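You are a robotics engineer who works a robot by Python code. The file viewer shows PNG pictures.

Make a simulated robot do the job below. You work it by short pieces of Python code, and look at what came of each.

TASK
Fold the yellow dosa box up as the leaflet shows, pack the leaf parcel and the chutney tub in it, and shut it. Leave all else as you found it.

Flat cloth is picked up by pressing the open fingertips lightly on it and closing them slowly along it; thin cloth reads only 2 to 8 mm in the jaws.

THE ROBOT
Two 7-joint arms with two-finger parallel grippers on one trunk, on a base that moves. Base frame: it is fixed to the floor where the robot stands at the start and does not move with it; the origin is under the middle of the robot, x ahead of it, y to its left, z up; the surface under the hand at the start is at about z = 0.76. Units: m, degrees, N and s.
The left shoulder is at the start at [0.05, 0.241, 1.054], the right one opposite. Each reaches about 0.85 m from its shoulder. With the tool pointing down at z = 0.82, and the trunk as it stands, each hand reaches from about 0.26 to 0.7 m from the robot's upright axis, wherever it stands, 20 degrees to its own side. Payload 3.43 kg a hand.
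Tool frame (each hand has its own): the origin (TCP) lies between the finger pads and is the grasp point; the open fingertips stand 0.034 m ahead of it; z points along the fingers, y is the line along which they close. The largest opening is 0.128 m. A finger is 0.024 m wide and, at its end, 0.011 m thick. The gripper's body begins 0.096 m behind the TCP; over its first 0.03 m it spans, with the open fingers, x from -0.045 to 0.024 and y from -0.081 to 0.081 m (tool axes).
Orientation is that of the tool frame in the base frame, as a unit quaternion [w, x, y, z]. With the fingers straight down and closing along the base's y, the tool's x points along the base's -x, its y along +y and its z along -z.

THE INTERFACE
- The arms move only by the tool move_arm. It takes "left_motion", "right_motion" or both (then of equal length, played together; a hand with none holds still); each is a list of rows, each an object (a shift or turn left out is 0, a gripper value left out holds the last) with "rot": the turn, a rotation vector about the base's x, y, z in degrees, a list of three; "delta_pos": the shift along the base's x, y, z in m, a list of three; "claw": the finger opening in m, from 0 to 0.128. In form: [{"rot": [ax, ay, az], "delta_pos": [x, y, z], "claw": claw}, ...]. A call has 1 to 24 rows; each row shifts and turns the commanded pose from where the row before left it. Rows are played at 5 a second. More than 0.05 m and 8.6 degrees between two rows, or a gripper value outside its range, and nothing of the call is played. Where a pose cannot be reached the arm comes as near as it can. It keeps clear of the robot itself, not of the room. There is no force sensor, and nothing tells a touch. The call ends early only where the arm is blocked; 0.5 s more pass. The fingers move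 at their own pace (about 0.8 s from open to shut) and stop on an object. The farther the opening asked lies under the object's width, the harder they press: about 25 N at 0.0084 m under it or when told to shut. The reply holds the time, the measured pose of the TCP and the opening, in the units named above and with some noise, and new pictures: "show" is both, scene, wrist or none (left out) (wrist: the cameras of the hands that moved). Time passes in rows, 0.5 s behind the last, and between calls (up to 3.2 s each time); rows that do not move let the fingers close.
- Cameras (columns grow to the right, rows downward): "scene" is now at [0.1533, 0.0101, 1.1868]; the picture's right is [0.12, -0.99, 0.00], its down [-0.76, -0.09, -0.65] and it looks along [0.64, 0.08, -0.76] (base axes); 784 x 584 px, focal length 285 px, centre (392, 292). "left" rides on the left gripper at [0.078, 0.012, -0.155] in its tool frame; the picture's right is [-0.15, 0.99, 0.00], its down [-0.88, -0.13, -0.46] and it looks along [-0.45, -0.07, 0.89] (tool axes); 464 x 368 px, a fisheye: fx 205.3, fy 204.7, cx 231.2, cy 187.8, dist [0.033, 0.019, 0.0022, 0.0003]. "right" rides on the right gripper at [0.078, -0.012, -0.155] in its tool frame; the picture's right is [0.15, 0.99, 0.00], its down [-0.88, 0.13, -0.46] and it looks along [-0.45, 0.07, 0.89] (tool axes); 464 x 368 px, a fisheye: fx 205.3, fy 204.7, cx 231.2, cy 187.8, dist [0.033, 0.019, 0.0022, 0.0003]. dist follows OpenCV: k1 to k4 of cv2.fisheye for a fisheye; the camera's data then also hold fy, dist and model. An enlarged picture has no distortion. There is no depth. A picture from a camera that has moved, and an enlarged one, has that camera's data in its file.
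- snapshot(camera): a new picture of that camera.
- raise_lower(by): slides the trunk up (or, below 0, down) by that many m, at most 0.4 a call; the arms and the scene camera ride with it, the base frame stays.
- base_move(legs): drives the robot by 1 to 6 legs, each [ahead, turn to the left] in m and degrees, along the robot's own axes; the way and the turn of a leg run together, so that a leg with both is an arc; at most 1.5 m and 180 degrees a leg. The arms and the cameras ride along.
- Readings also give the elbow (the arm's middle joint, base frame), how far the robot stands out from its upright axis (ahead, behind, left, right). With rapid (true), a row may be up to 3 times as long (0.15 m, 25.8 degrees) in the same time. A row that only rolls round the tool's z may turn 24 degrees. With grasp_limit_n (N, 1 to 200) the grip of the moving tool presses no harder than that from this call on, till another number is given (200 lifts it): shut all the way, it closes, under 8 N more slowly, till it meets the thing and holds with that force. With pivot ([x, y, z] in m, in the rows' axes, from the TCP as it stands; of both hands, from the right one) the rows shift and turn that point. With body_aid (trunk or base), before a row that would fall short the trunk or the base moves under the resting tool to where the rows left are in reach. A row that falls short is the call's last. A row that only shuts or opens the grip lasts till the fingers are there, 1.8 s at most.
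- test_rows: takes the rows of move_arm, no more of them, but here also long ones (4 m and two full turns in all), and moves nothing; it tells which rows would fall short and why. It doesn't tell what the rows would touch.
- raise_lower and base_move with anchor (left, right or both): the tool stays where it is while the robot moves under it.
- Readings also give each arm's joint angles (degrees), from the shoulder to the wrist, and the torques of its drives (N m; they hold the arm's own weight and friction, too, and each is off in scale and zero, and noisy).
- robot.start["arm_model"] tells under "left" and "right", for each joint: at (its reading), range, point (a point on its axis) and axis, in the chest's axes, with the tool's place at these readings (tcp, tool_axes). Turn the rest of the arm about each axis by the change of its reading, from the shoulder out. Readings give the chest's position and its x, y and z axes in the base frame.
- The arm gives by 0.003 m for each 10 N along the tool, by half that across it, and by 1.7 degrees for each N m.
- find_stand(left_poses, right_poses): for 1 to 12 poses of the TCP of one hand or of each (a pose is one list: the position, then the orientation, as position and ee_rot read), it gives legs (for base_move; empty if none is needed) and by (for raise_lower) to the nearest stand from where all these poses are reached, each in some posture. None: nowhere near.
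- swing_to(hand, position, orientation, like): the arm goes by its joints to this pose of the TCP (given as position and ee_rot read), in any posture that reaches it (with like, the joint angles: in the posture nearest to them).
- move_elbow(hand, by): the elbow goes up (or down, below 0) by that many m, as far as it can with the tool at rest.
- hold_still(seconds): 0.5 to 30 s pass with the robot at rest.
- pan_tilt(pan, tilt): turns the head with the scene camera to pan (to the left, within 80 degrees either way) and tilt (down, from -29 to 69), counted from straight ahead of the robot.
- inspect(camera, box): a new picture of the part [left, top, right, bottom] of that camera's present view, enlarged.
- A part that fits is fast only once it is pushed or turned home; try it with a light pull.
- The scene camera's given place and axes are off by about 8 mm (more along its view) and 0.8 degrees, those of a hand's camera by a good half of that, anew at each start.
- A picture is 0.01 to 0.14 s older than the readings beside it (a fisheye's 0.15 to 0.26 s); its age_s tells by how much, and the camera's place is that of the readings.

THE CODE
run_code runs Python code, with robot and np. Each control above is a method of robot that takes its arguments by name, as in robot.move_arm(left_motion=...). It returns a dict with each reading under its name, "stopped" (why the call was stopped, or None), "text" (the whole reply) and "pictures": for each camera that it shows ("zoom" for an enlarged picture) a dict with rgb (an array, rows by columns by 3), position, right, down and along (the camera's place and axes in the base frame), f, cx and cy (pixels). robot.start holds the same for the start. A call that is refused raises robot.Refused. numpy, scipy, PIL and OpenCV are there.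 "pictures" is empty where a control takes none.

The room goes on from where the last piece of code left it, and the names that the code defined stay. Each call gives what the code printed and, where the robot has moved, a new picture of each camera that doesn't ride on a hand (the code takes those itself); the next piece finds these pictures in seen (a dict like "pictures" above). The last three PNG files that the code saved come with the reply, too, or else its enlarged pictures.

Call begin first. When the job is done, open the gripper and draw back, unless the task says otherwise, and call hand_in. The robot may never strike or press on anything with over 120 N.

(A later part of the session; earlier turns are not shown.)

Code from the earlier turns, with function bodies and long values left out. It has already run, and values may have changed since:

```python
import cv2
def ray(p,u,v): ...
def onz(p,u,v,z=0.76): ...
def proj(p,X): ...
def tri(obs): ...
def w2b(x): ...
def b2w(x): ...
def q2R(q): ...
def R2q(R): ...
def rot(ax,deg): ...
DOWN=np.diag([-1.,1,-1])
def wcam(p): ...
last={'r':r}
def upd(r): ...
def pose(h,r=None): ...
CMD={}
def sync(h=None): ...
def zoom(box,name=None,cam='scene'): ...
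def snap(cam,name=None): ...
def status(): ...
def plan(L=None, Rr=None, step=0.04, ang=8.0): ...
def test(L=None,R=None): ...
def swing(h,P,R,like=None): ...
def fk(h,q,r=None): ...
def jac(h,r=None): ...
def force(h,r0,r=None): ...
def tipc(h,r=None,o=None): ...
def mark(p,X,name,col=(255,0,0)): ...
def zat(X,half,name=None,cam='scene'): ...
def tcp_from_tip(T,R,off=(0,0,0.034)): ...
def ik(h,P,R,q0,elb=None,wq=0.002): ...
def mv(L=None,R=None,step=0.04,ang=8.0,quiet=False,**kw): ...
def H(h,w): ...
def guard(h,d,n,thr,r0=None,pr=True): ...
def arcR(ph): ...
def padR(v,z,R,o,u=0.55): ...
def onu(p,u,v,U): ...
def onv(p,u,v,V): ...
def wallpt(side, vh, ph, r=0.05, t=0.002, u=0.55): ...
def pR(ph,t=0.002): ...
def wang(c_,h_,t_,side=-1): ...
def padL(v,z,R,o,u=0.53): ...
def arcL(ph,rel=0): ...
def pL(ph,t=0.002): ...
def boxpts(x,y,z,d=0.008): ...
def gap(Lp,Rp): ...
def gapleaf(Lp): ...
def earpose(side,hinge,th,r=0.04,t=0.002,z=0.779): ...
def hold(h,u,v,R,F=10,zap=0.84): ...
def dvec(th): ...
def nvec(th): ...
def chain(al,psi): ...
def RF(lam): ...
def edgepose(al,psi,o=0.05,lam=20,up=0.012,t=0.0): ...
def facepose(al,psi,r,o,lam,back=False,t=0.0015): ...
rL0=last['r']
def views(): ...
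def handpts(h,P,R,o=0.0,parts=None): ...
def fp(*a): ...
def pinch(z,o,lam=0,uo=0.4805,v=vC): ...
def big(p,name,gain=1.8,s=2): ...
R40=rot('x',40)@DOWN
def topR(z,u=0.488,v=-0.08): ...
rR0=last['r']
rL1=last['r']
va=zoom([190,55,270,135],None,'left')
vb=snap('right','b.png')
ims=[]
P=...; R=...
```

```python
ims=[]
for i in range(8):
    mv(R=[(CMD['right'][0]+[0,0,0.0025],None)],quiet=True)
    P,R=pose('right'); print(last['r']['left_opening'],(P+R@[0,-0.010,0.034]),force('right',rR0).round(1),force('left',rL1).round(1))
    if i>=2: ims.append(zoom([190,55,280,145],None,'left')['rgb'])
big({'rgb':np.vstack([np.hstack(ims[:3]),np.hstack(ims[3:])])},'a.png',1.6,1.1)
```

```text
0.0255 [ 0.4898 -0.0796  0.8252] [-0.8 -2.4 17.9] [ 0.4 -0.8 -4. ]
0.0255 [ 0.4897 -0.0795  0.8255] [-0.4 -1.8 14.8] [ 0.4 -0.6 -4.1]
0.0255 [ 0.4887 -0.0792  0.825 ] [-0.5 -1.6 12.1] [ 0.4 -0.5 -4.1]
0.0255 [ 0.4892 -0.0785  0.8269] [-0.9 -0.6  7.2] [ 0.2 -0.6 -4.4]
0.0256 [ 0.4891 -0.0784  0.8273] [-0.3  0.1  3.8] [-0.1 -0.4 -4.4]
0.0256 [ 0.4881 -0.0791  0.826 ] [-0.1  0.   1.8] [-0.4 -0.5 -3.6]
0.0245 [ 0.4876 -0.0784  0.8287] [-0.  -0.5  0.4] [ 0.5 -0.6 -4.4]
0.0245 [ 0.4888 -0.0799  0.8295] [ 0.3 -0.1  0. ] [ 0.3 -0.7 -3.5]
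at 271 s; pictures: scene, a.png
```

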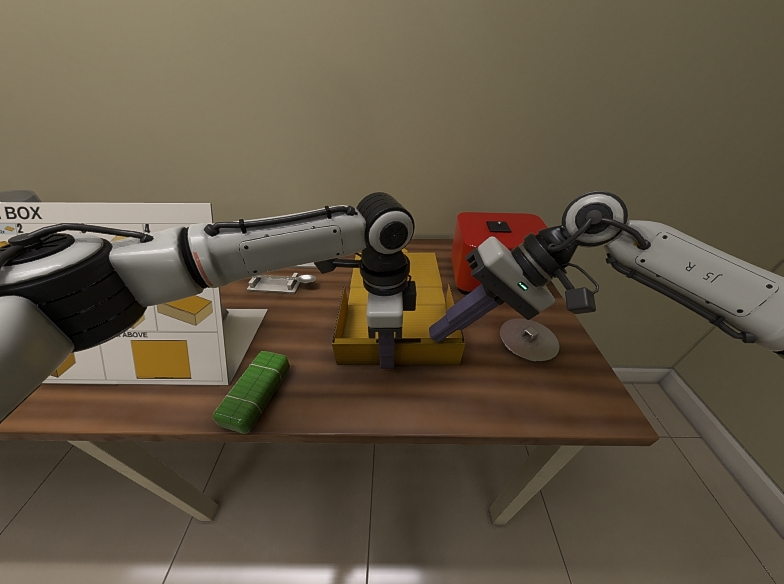

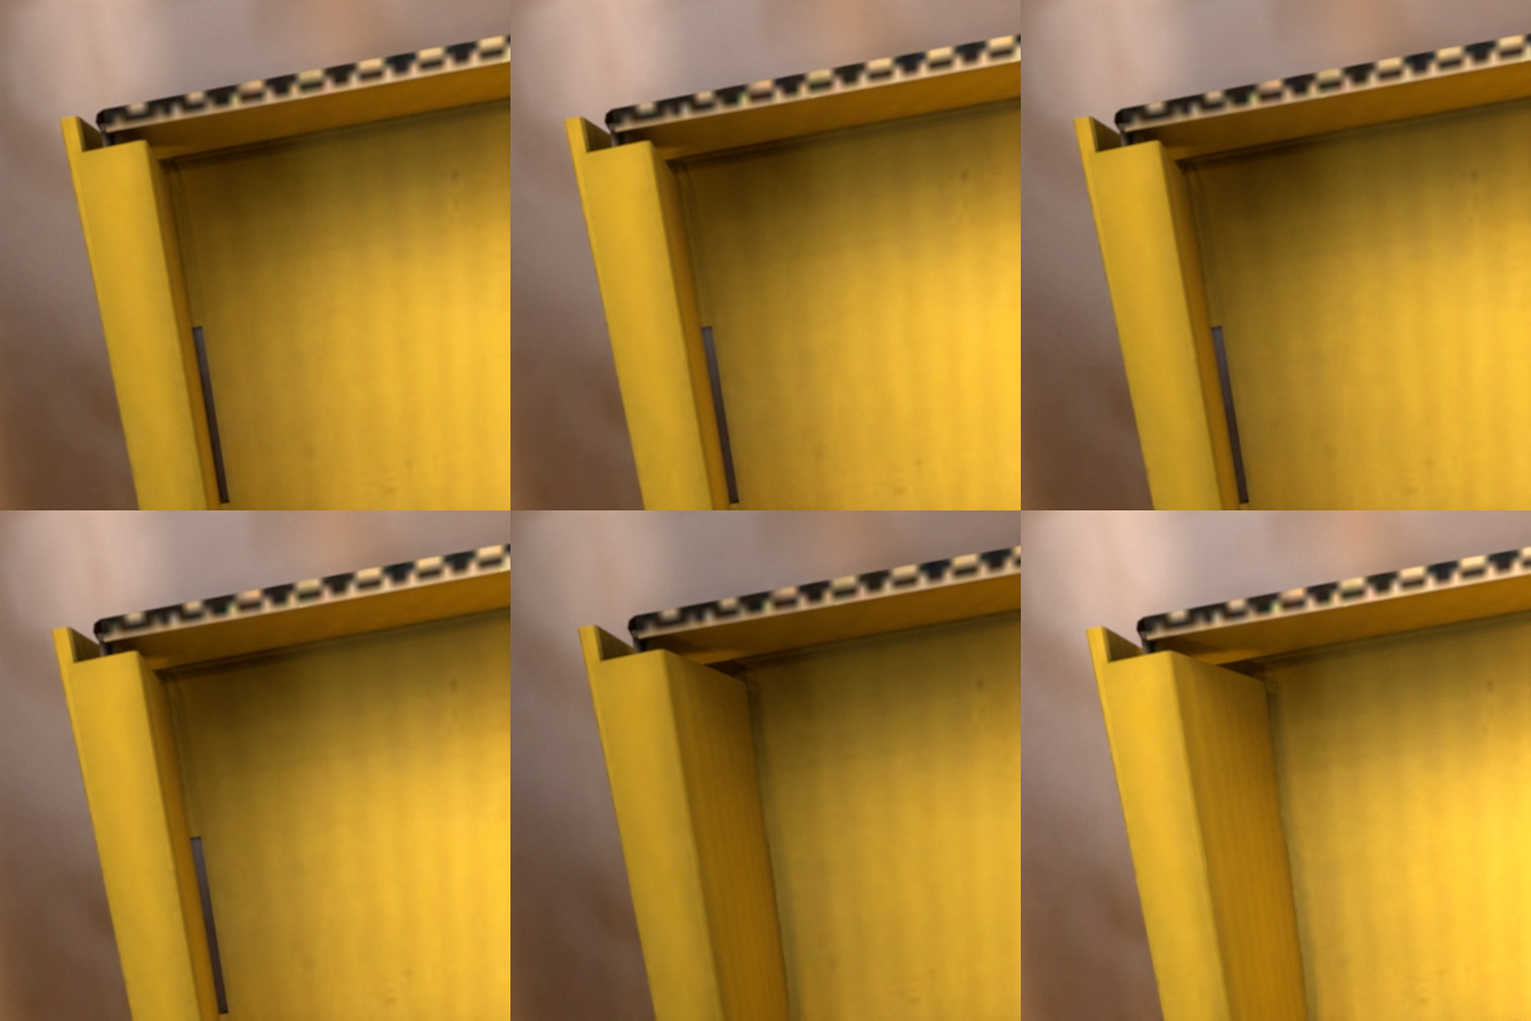

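```python
mv(R=[topR(0.86),topR(0.87,u=0.56,v=-0.09)],quiet=True)
def lookpose(h,cam,target,yaw_hint):
    pass
Rv=rot('y',22)@rot('x',12)@DOWN
Pv=np.array([0.625,-0.085,0.815])
print('cam',Pv+Rv@[0.078,-0.012,-0.155],gap((*pose('left'),0.02),(Pv,Rv)),ik('right',Pv,Rv,np.array(last['r']['right_joint angles'])))
X=handpts('right',Pv,Rv); print(X[:,2].min(), X[(X[:,0]>0.675)&(X[:,1]<-0.155)][:,2].min() if ((X[:,0]>0.675)&(X[:,1]<-0.155)).any() else None)
```

```text
cam [ 0.6085 -0.129   0.9825] 0.068 (array([  87.5,   -5.4,  -75.8,    7.5,  -87.9,   99.2, -162.6]), np.float64(0.0252), np.float64(8.4), array([ 0.36, -0.19,  1.05]))
0.7773560819895429 0.8692071728026535
at 273 s; pictures: scene
```

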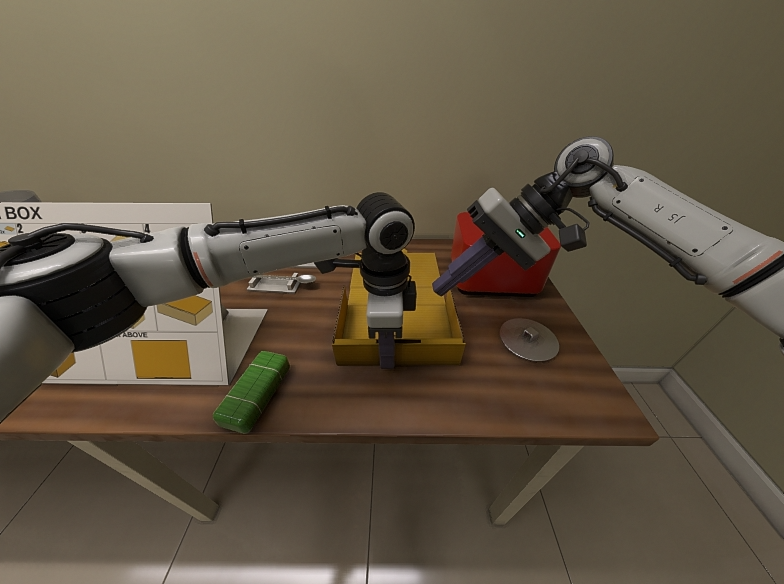

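```python
R55=rot('x',55)@DOWN
test(R=[([0.56,-0.165,0.85],R55)])
mv(R=[([0.56,-0.165,0.85],R55)],quiet=True)
v1=zat([0.487,-0.10,0.82],35,None,'right')
P,R,_=pinch(0.770,0.02,0,uo=0.4805); mv(L=[(P,R,0.0)],quiet=True)
P,R,_=pinch(0.770,0.011,0,uo=0.4805); mv(L=[(P,R,0.0),(P,R,0.0)],quiet=True); print(last['r']['left_opening'])
v2=zat([0.487,-0.10,0.82],35,None,'right')
big(v1,'a.png',1.8);big(v2,'b.png',1.8)
```

```text
every row is in reach
0.0109
at 276 s; pictures: scene, a.png, b.png
```

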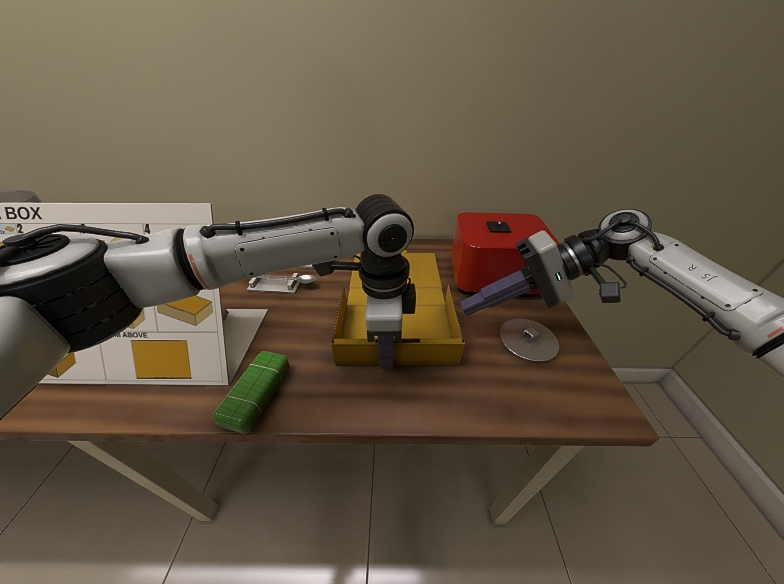

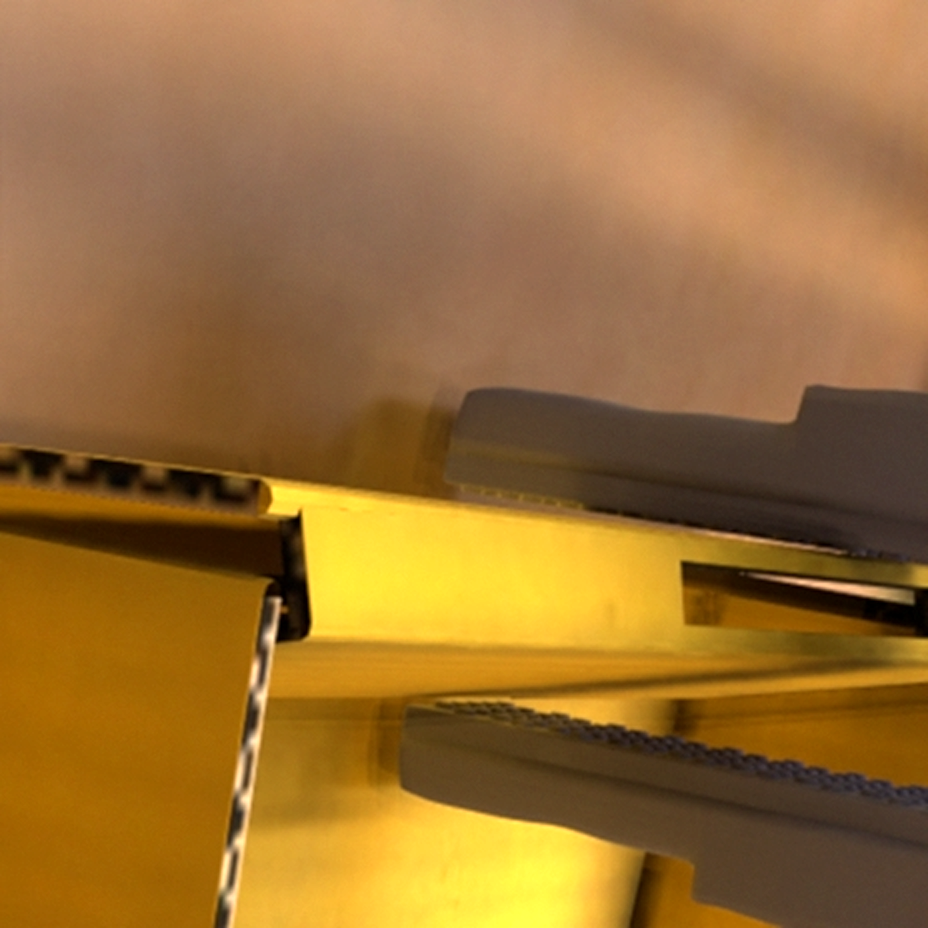

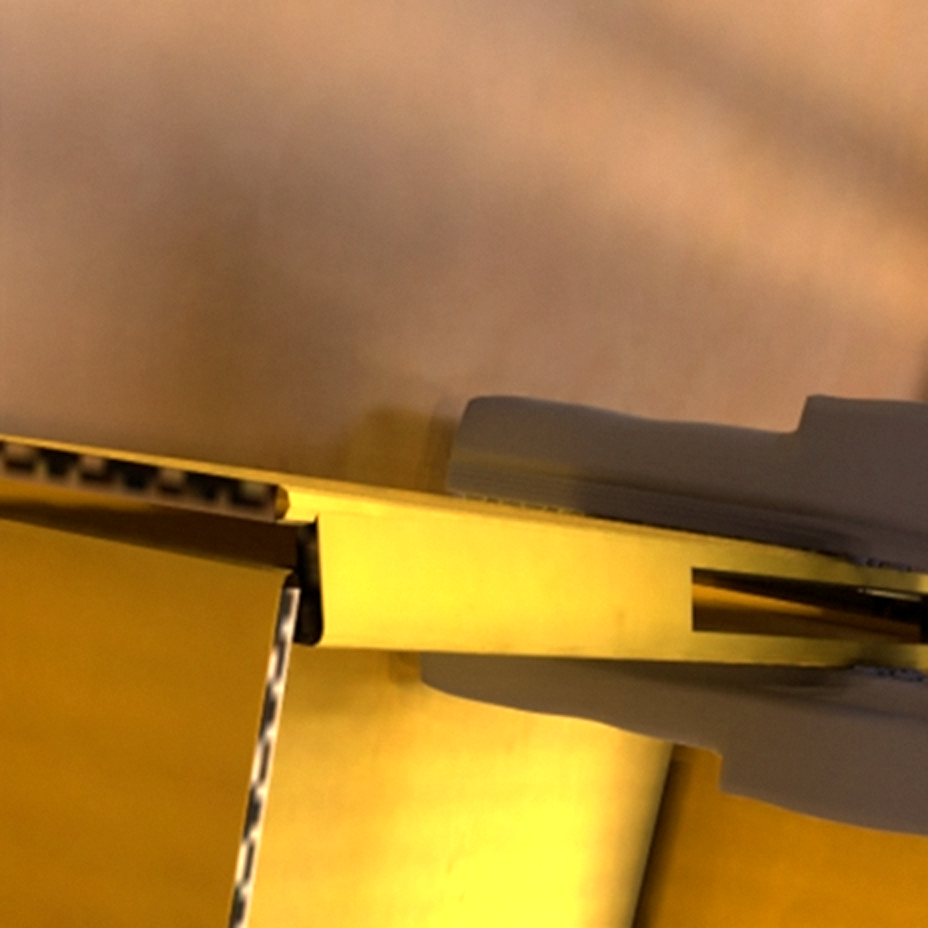

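```python
def look2():
    a=zoom([195,95,255,155],None,'left'); b=zat([0.487,-0.11,0.825],22,None,'right')
    return np.hstack([cv2.resize(a['rgb'],(600,600)),cv2.resize(b['rgb'],(600,600))])
i0=look2()
P,R,_=pinch(0.769,0.0125,-0.5,uo=0.4808); mv(L=[(P,R,0.0118),(P,R,0.0118)],quiet=True); print(last['r']['left_opening'])
r=upd(robot.hold_still(seconds=1.5)); print(last['r']['left_opening'])
i1=look2()
big({'rgb':np.vstack([i0,i1])},'a.png',1.7,1)
```

```text
0.0118
0.0118
at 279 s; pictures: scene, a.png
```

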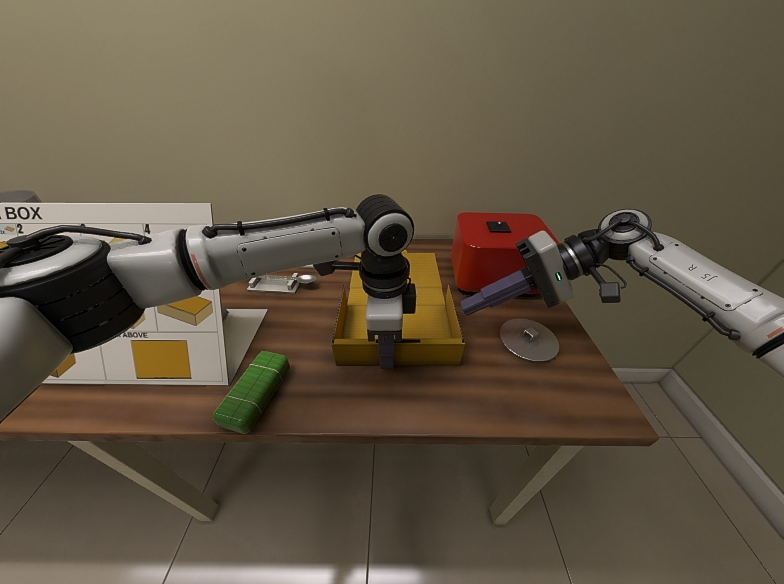

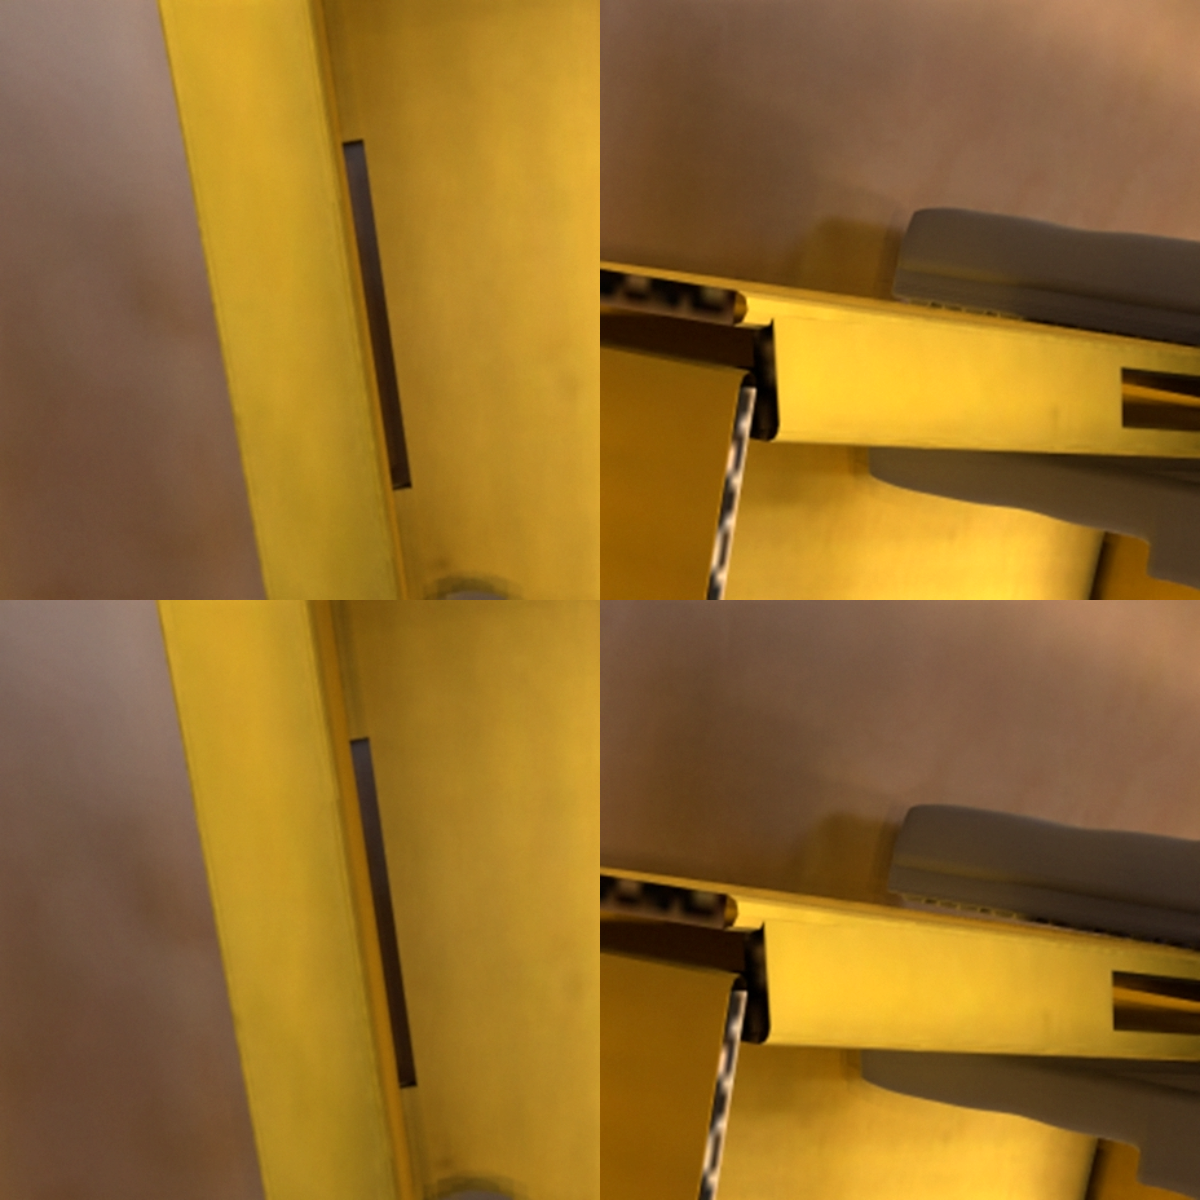

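```python
def gapw():
    a=zoom([195,95,255,155],None,'left'); g=a['rgb'].astype(float); row=g[230:270].mean(0) if False else None
    w=[]
    for y in range(200,300,10):
        yel=g[y,:,0]-g[y,:,2]; m=(yel[230:360]<0.45*np.median(yel[360:420])); w.append(m.sum())
    return np.mean(w)/(a['f']/200.),a
ims=[]
for o in (0.0125,0.0131):
    mv(L=[(None,None,0.008)],quiet=True)
    mv(L=[(None,None,o),(None,None,o)],quiet=True); upd(robot.hold_still(seconds=1.0))
    print(last['r']['left_opening'],gapw()[0]); ims.append(look2())
big({'rgb':np.vstack(ims)},'a.png',1.7,1)
```

```text
0.0127 1.196003939777684
0.0132 0.28141269171239625
at 284 s; pictures: scene, a.png
```

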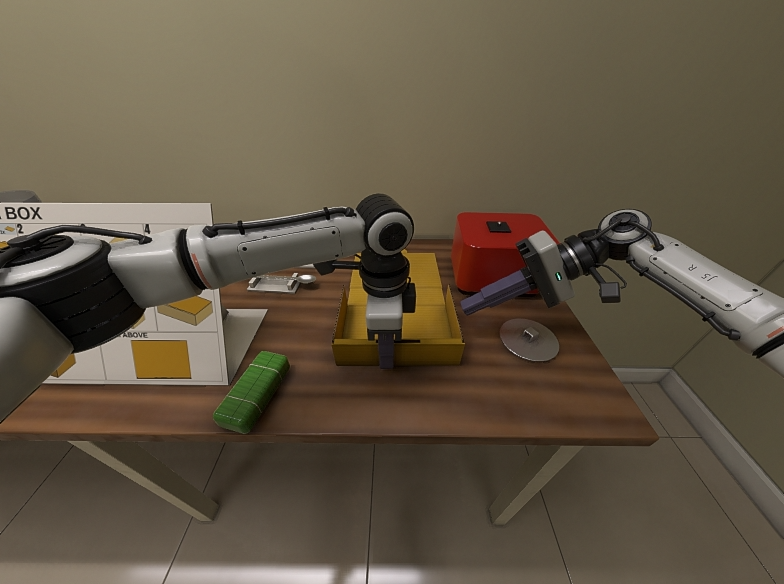

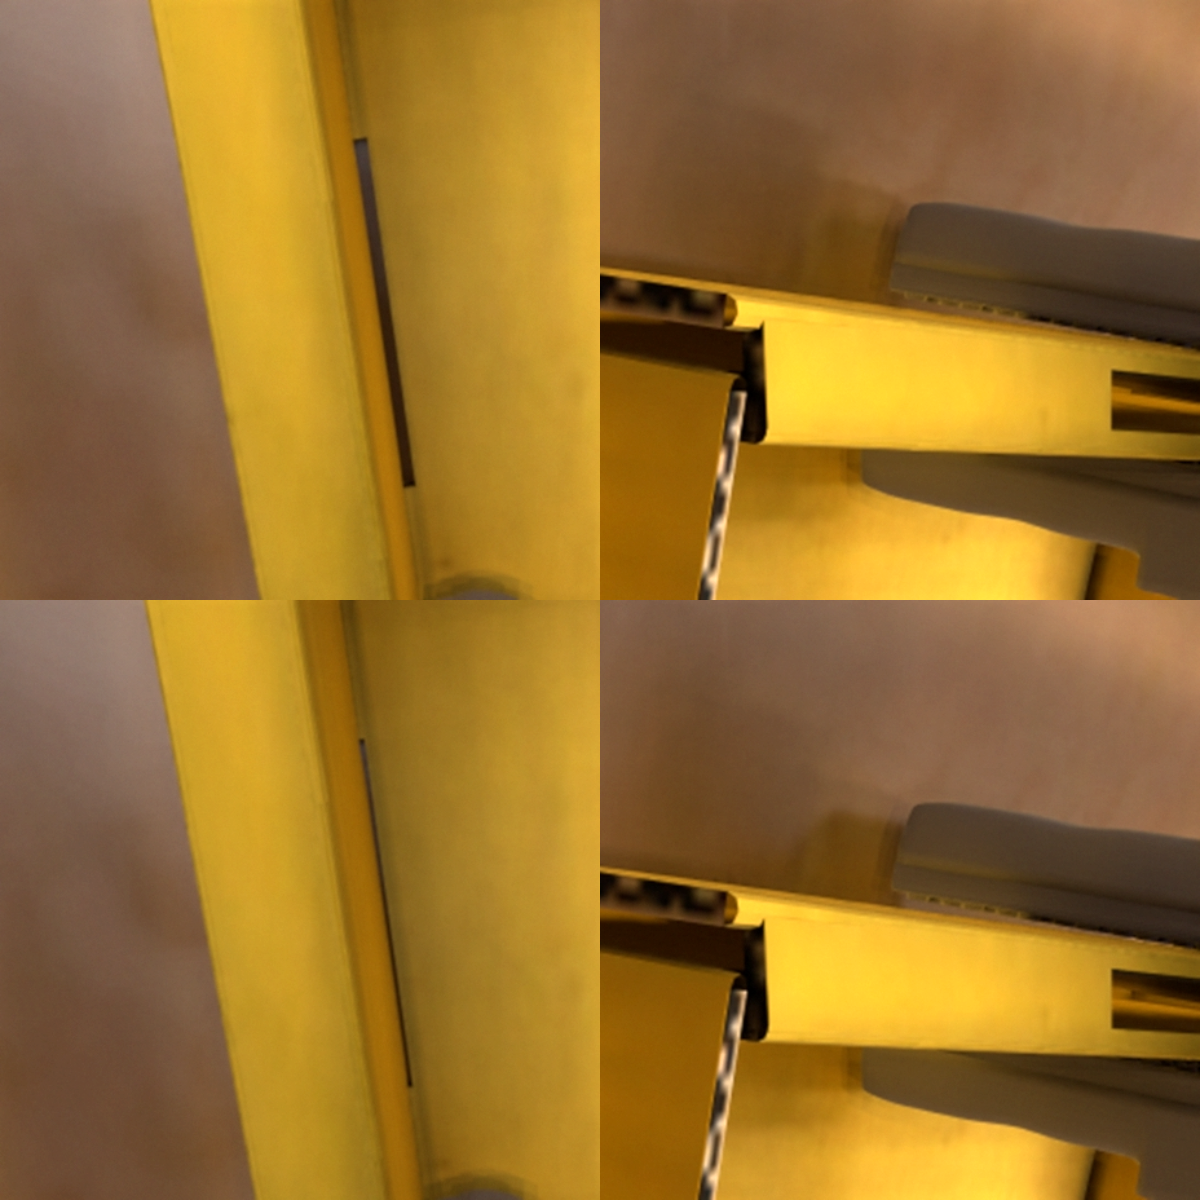

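```python
mv(L=[(None,None,0.008)],quiet=True)
mv(L=[(None,None,0.0127),(None,None,0.0127)],quiet=True); print(last['r']['left_opening'],gapw()[0])
mv(R=[topR(0.86,u=0.53,v=-0.11),topR(0.85),topR(0.832)],quiet=True)
rR0=last['r']; rL1=last['r']
for i in range(12):
    mv(R=[(CMD['right'][0]+[0,0,-0.0025],None)],quiet=True)
    P,R=pose('right'); F=force('right',rR0); print((P+R@[0,-0.010,0.034]),F.round(1),last['r']['left_opening'],force('left',rL1).round(1),gapw()[0])
    if F[2]>26: break
va=zoom([190,55,280,145],None,'left'); big(va,'a.png',1.6)
vb=zat([0.487,-0.11,0.825],30,None,'right'); big(vb,'b.png',1.8)
```

```text
0.0136 0.0
[ 0.4877 -0.0795  0.83  ] [-0.5 -0.8  1.2] 0.0136 [ 0.   0.  -0.4] 0.0
[ 0.4866 -0.0787  0.8282] [-0.4 -0.6  0.8] 0.0136 [ 0.1  0.  -0.8] 0.0
[ 0.489  -0.0781  0.8264] [-0.6 -0.7  2.2] 0.0136 [ 0.1 -0.2 -0.3] 0.0
[ 0.489  -0.078   0.8259] [-0.9 -1.4  6.1] 0.0136 [ 0.6 -0.2 -1.7] 0.0
[ 0.488  -0.0792  0.8248] [-1.6 -2.  10.3] 0.0136 [ 1.   0.1 -1.6] 0.0
[ 0.4881 -0.0791  0.8244] [-2.2 -2.9 13.8] 0.0135 [ 1.8 -0.1 -1.4] 0.0
[ 0.4882 -0.0791  0.8243] [-2.7 -3.4 15.8] 0.0135 [ 2.1  0.1 -1.7] 0.0
[ 0.4881 -0.0788  0.8234] [-3.5 -4.1 19.8] 0.0136 [ 2.6 -0.  -2.1] 0.0
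[ 0.488  -0.0788  0.8231] [-4.1 -5.1 23.1] 0.0136 [ 2.8 -0.1 -2.7] 0.0
[ 0.4883 -0.0788  0.823 ] [-4.4 -5.7 26.3] 0.0139 [ 3.  -0.1 -2.7] 0.0
at 292 s; pictures: scene, a.png, b.png
```

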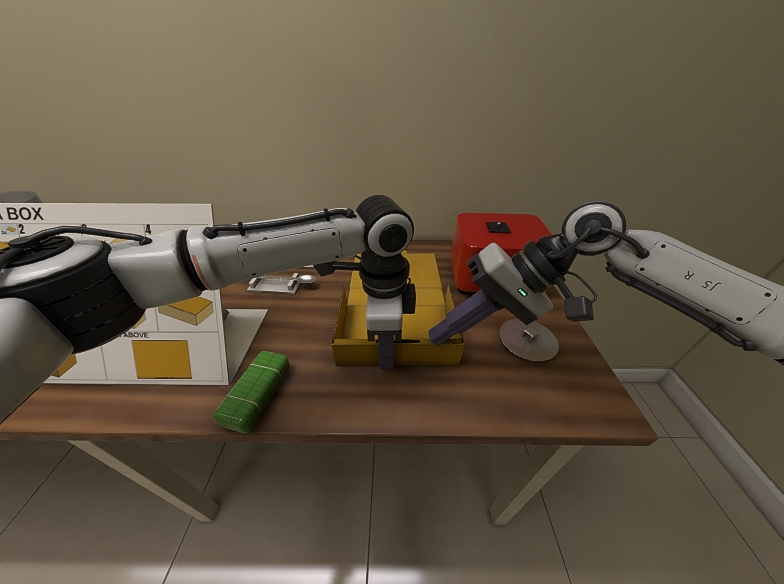

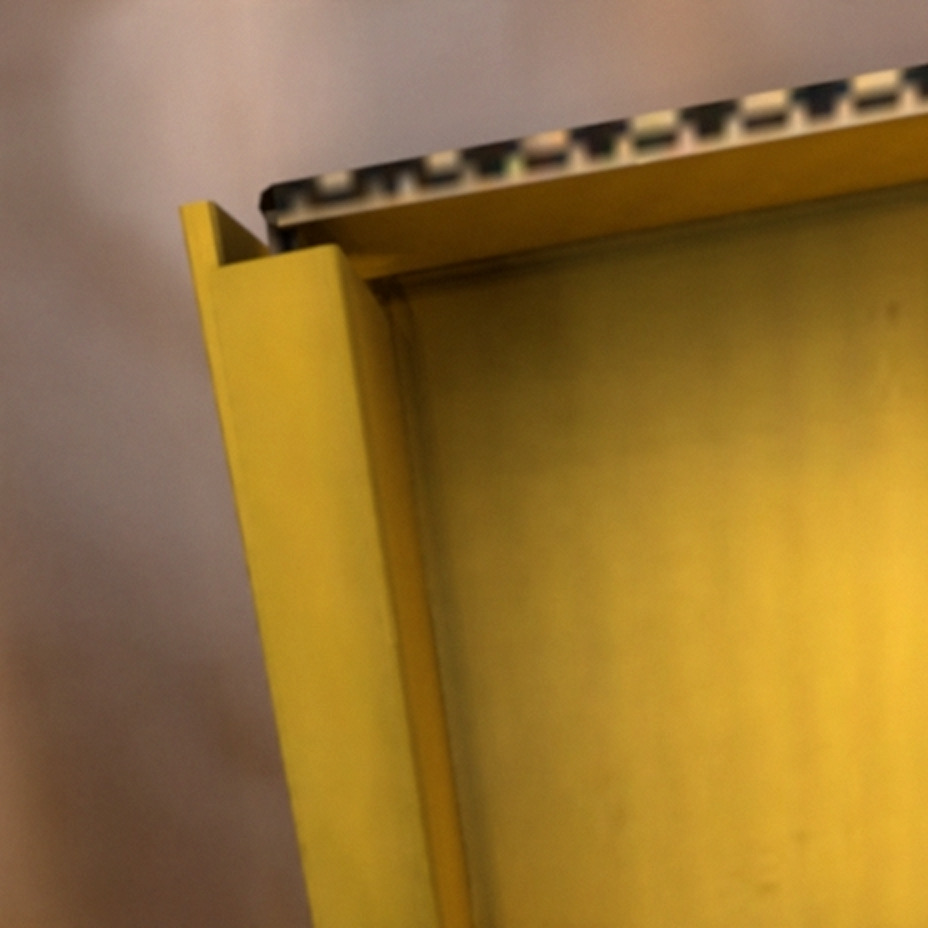

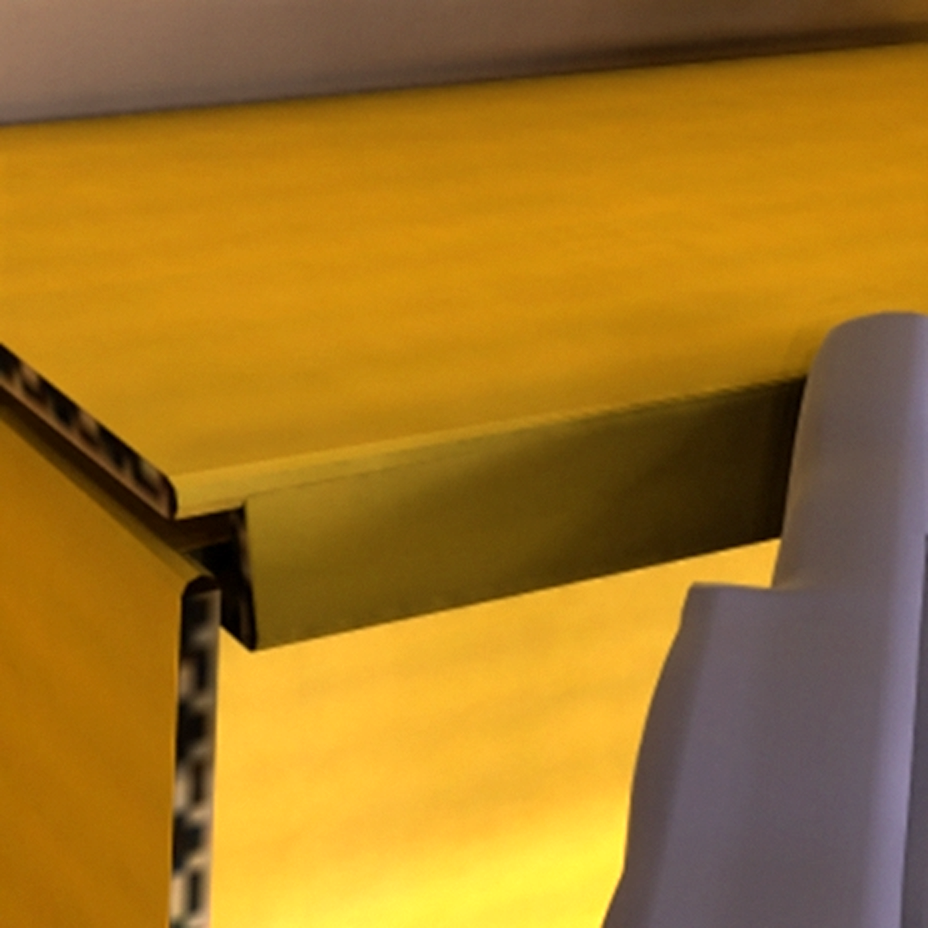

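```python
def rep(tag=''):
    P,R=pose('right'); print(tag,(P+R@[0,-0.010,0.034]),force('right',rR0).round(1),last['r']['left_opening'],force('left',rL1).round(1),round(gapw()[0],2))
mv(R=[(CMD['right'][0]+[0,0,0.011],None)],step=0.004,quiet=True); rep('ease')
mv(L=[(None,None,0.0095),(None,None,0.0095)],quiet=True); rep('0.0095')
if gapw()[0]<0.4:
    mv(L=[(None,None,0.0064),(None,None,0.0064)],quiet=True); rep('0.0064')
for i in range(4):
    mv(R=[(CMD['right'][0]+[0,0,-0.003],None)],quiet=True); rep()
va=zoom([190,55,280,145],None,'left'); big(va,'a.png',1.6)
vb=zat([0.487,-0.11,0.825],30,None,'right'); big(vb,'b.png',1.8)
```

```text
ease [ 0.4878 -0.0798  0.8253] [-1.9 -1.7 13. ] 0.0138 [ 2.2 -0.1 -2.4] 0.0
0.0095 [ 0.4887 -0.0791  0.8243] [-0.6 -1.8 11.8] 0.0112 [ 1.1 -0.3 -2.9] 1.72
 [ 0.4895 -0.0798  0.8241] [-1.  -2.8 14.5] 0.0113 [ 1.  -0.4 -3.2] 1.73
 [ 0.4896 -0.0798  0.8237] [-1.4 -3.5 18.1] 0.0112 [ 1.4 -0.6 -4.6] 1.7
 [ 0.4883 -0.08    0.823 ] [-2.4 -4.6 22.6] 0.0112 [ 2.1 -0.4 -3.6] 1.66
 [ 0.4885 -0.08    0.8227] [-3.3 -5.9 27.8] 0.0112 [ 3.  -0.5 -4. ] 1.66
at 296 s; pictures: scene, a.png, b.png
```

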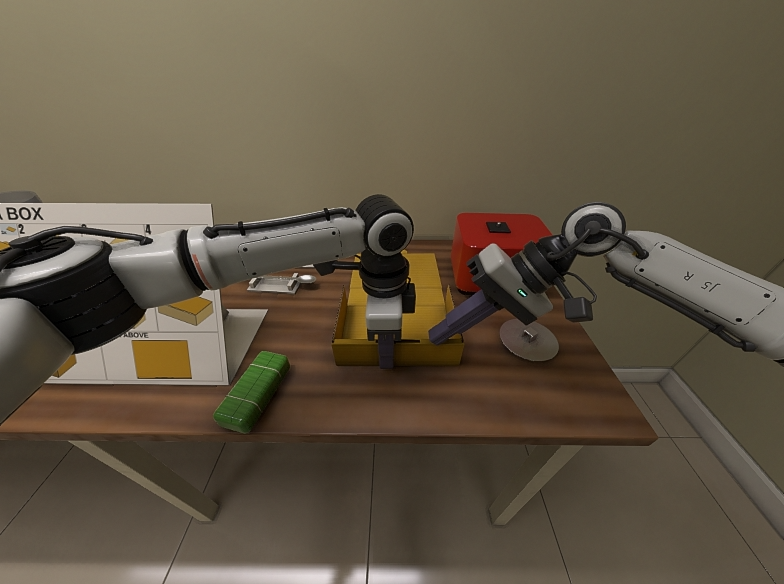

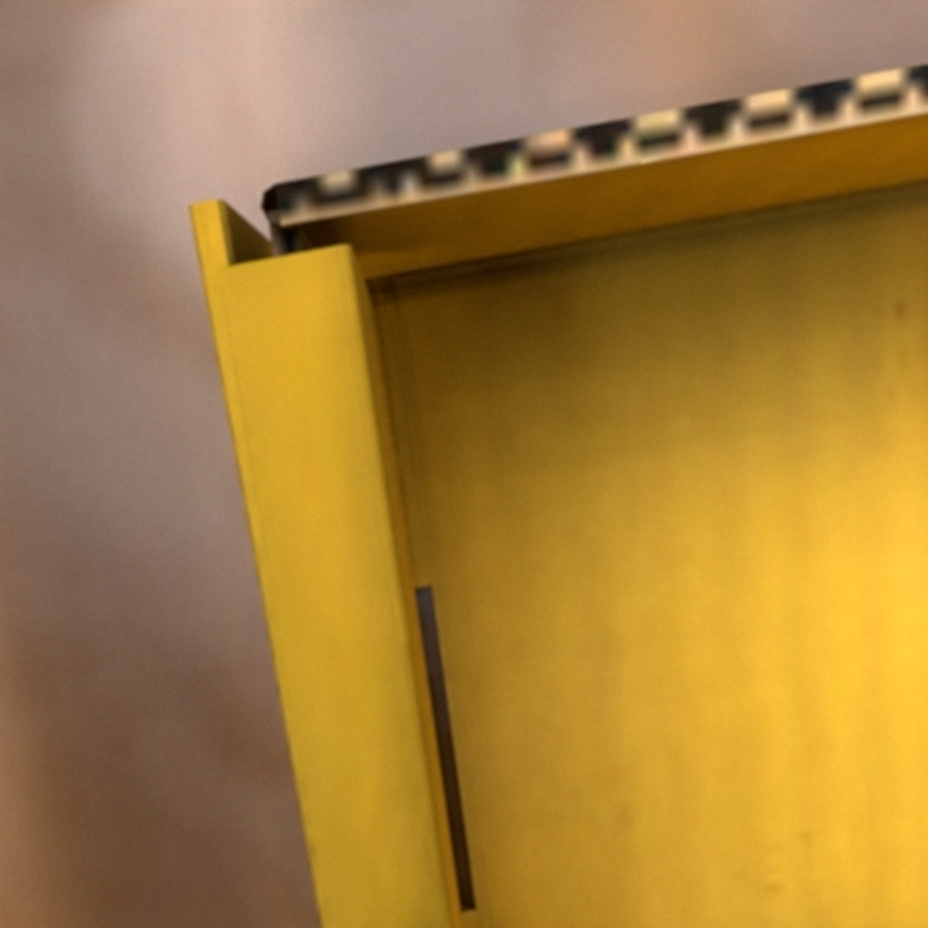

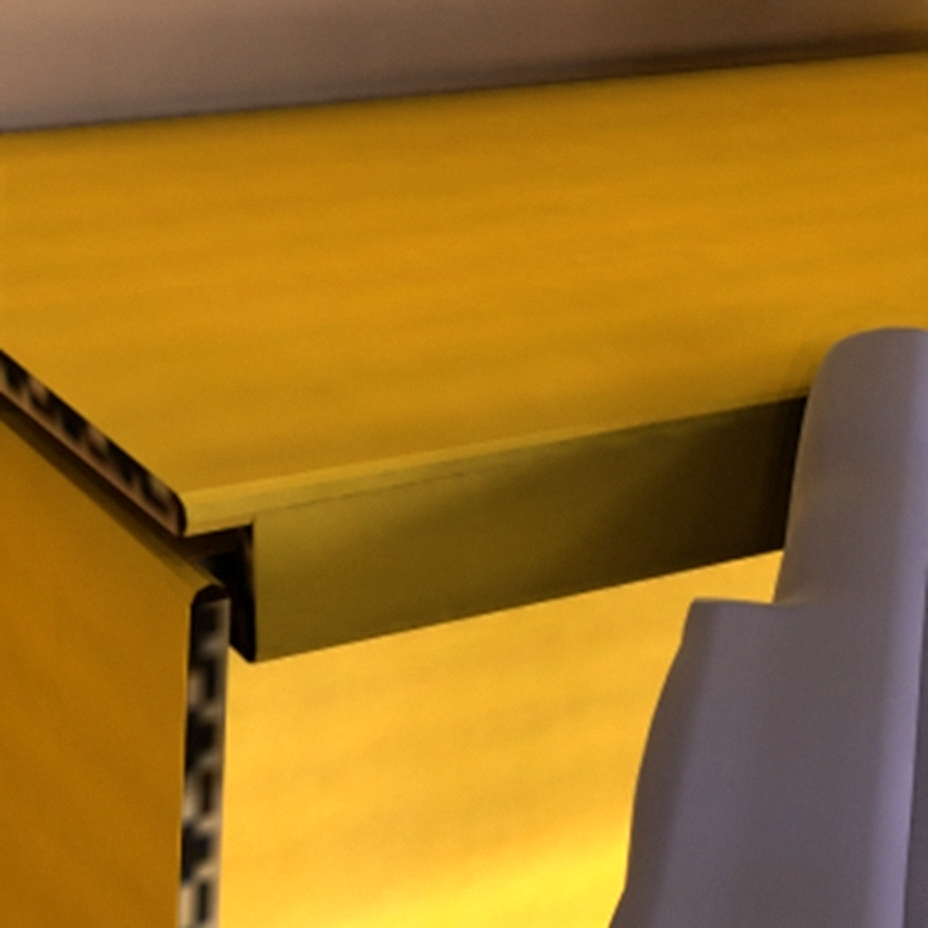

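```python
mv(R=[(CMD['right'][0]+[0.001,0,-0.005],None)],quiet=True); rep('press')
upd(robot.hold_still(seconds=3))
P,R,_=pinch(0.770,0.022,0,uo=0.480); mv(L=[(P,R,0.022),(P,R,0.022)],quiet=True); rep('open')
ims=[]
for i in range(10):
    mv(R=[(CMD['right'][0]+[0,0,0.003],None)],quiet=True); rep()
    if i>=4: ims.append(zoom([190,55,280,145],None,'left')['rgb'])
big({'rgb':np.vstack([np.hstack(ims[:3]),np.hstack(ims[3:])])},'a.png',1.6,1.1)
vb=zat([0.487,-0.11,0.825],30,None,'right'); big(vb,'b.png',1.8)
```

```text
press [ 0.49   -0.0788  0.8232] [-5.2 -6.3 34.7] 0.0113 [ 4.5 -1.1 -4.8] 1.7
open [ 0.4914 -0.0797  0.8233] [-2.4 -5.8 33.2] 0.0223 [-0.3 -0.  -1. ] 0.24
 [ 0.4914 -0.0796  0.8234] [-1.6 -4.7 28.9] 0.0223 [-0.  -0.2 -2.4] 0.58
 [ 0.4913 -0.0797  0.8235] [-1.  -3.7 25.6] 0.0223 [-0.1 -0.2 -2.1] 0.66
 [ 0.4911 -0.078   0.8242] [-0.1 -2.5 20.8] 0.0223 [-0.  -0.  -2.4] 0.73
 [ 0.4908 -0.0779  0.8243] [ 0.3 -1.8 16.6] 0.0223 [ 0.1 -0.3 -1.9] 0.87
 [ 0.4896 -0.0772  0.8236] [-0.2 -1.4 12.4] 0.0223 [-0.1 -0.2 -1.8] 1.38
 [ 0.4892 -0.0772  0.8238] [-0.  -0.7  8.9] 0.0223 [ 0.  -0.1 -1.9] 1.74
 [ 0.489  -0.0772  0.8241] [-0.6  0.1  4.2] 0.0223 [-0.2 -0.2 -2. ] 1.82
 [ 0.4894 -0.0792  0.8253] [0.  0.  0.4] 0.0225 [-0.2 -0.3 -1.8] 1.83
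 [ 0.4891 -0.0793  0.8285] [0.2 0.1 0.2] 0.0225 [-0.1 -0.1 -1.2] 1.91
 [ 0.4879 -0.0797  0.8314] [ 0.   0.2 -0. ] 0.0225 [-0.2 -0.3 -1.7] 1.89
at 305 s; pictures: scene, a.png, b.png
```

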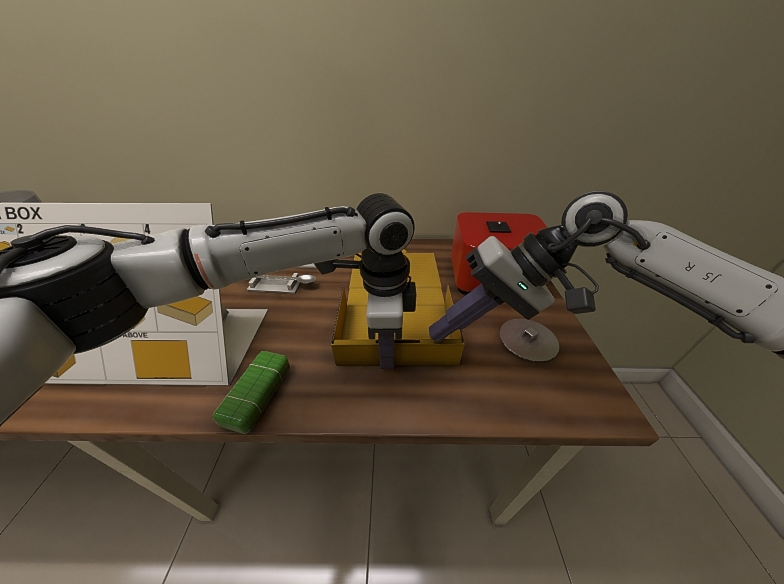

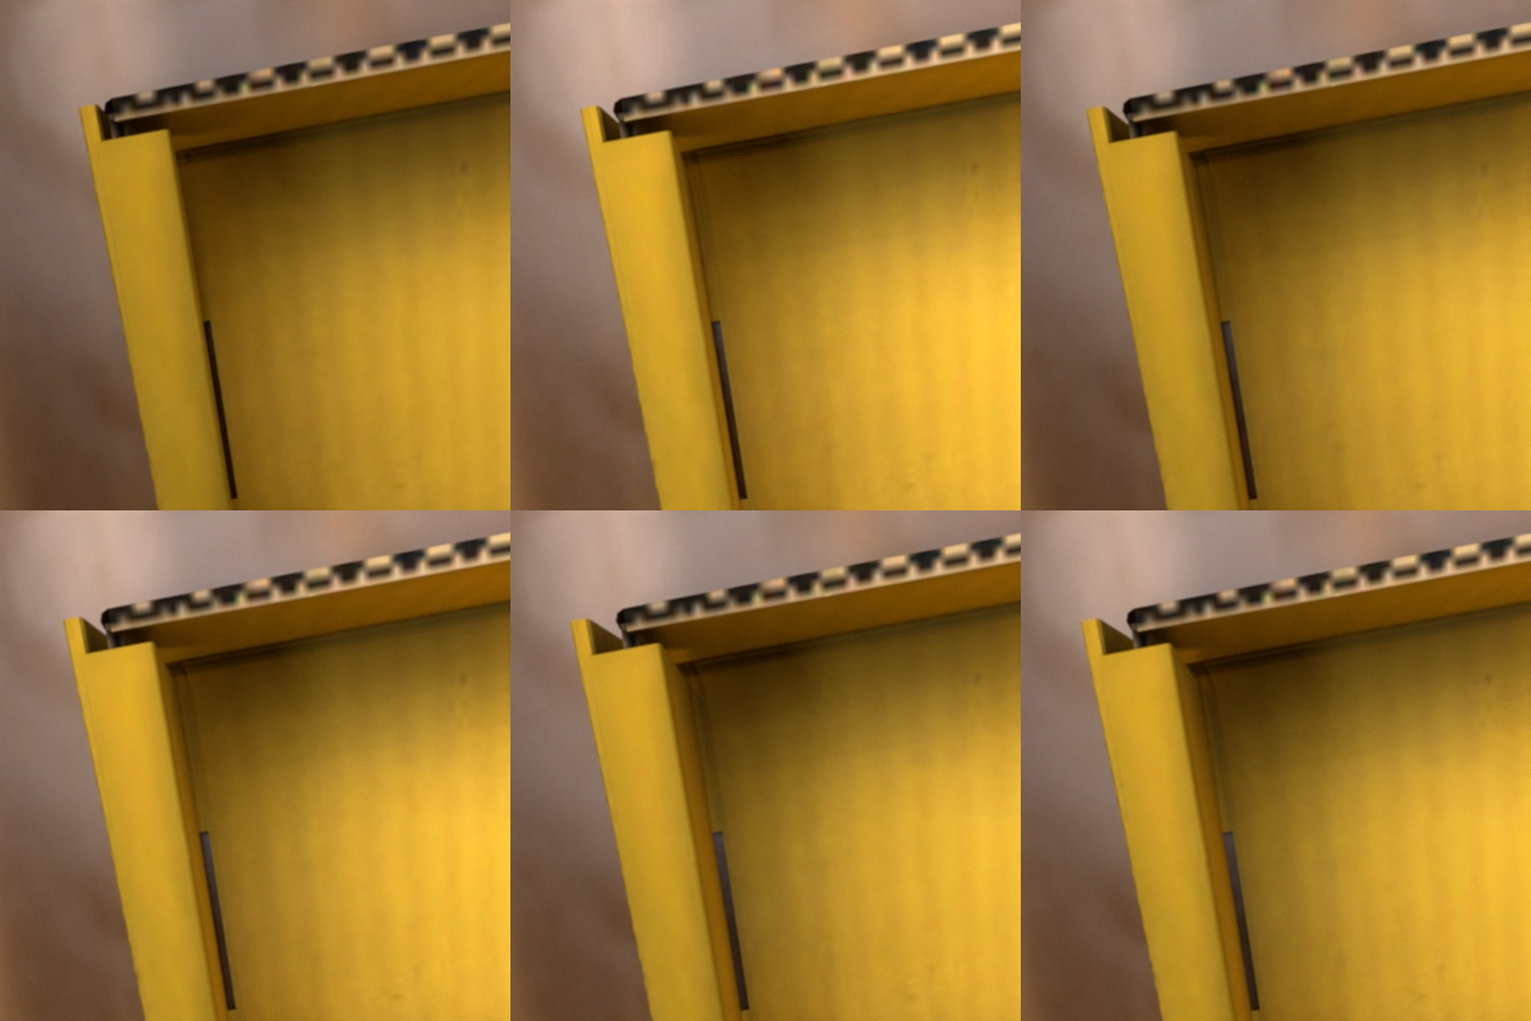

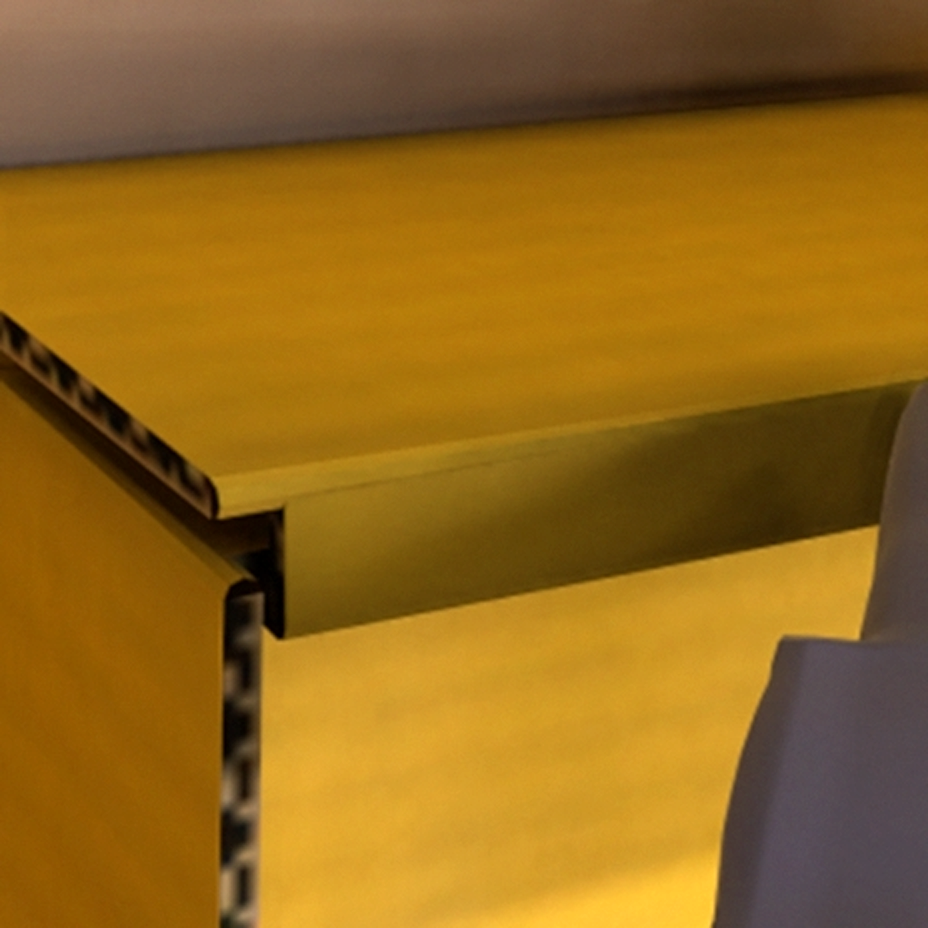

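```python
mv(R=[topR(0.86,u=0.5,v=-0.10),([0.56,-0.165,0.85],R55)],quiet=True)
P,R,_=pinch(0.772,0.04,0,uo=0.467); mv(L=[(P,R,0.04),(P,R,0.04)],quiet=True)
upd(robot.hold_still(seconds=5))
big({'rgb':look2()},'a.png',1.7,1)
mv(L=[(CMD['left'][0]+[0,0,0.09],None),([0.45,0.14,0.93],None)],quiet=True)
cs=zat([0.53,-0.01,0.8],110,'b.png')
```

```text
at 314 s; pictures: scene, a.png, b.png
```

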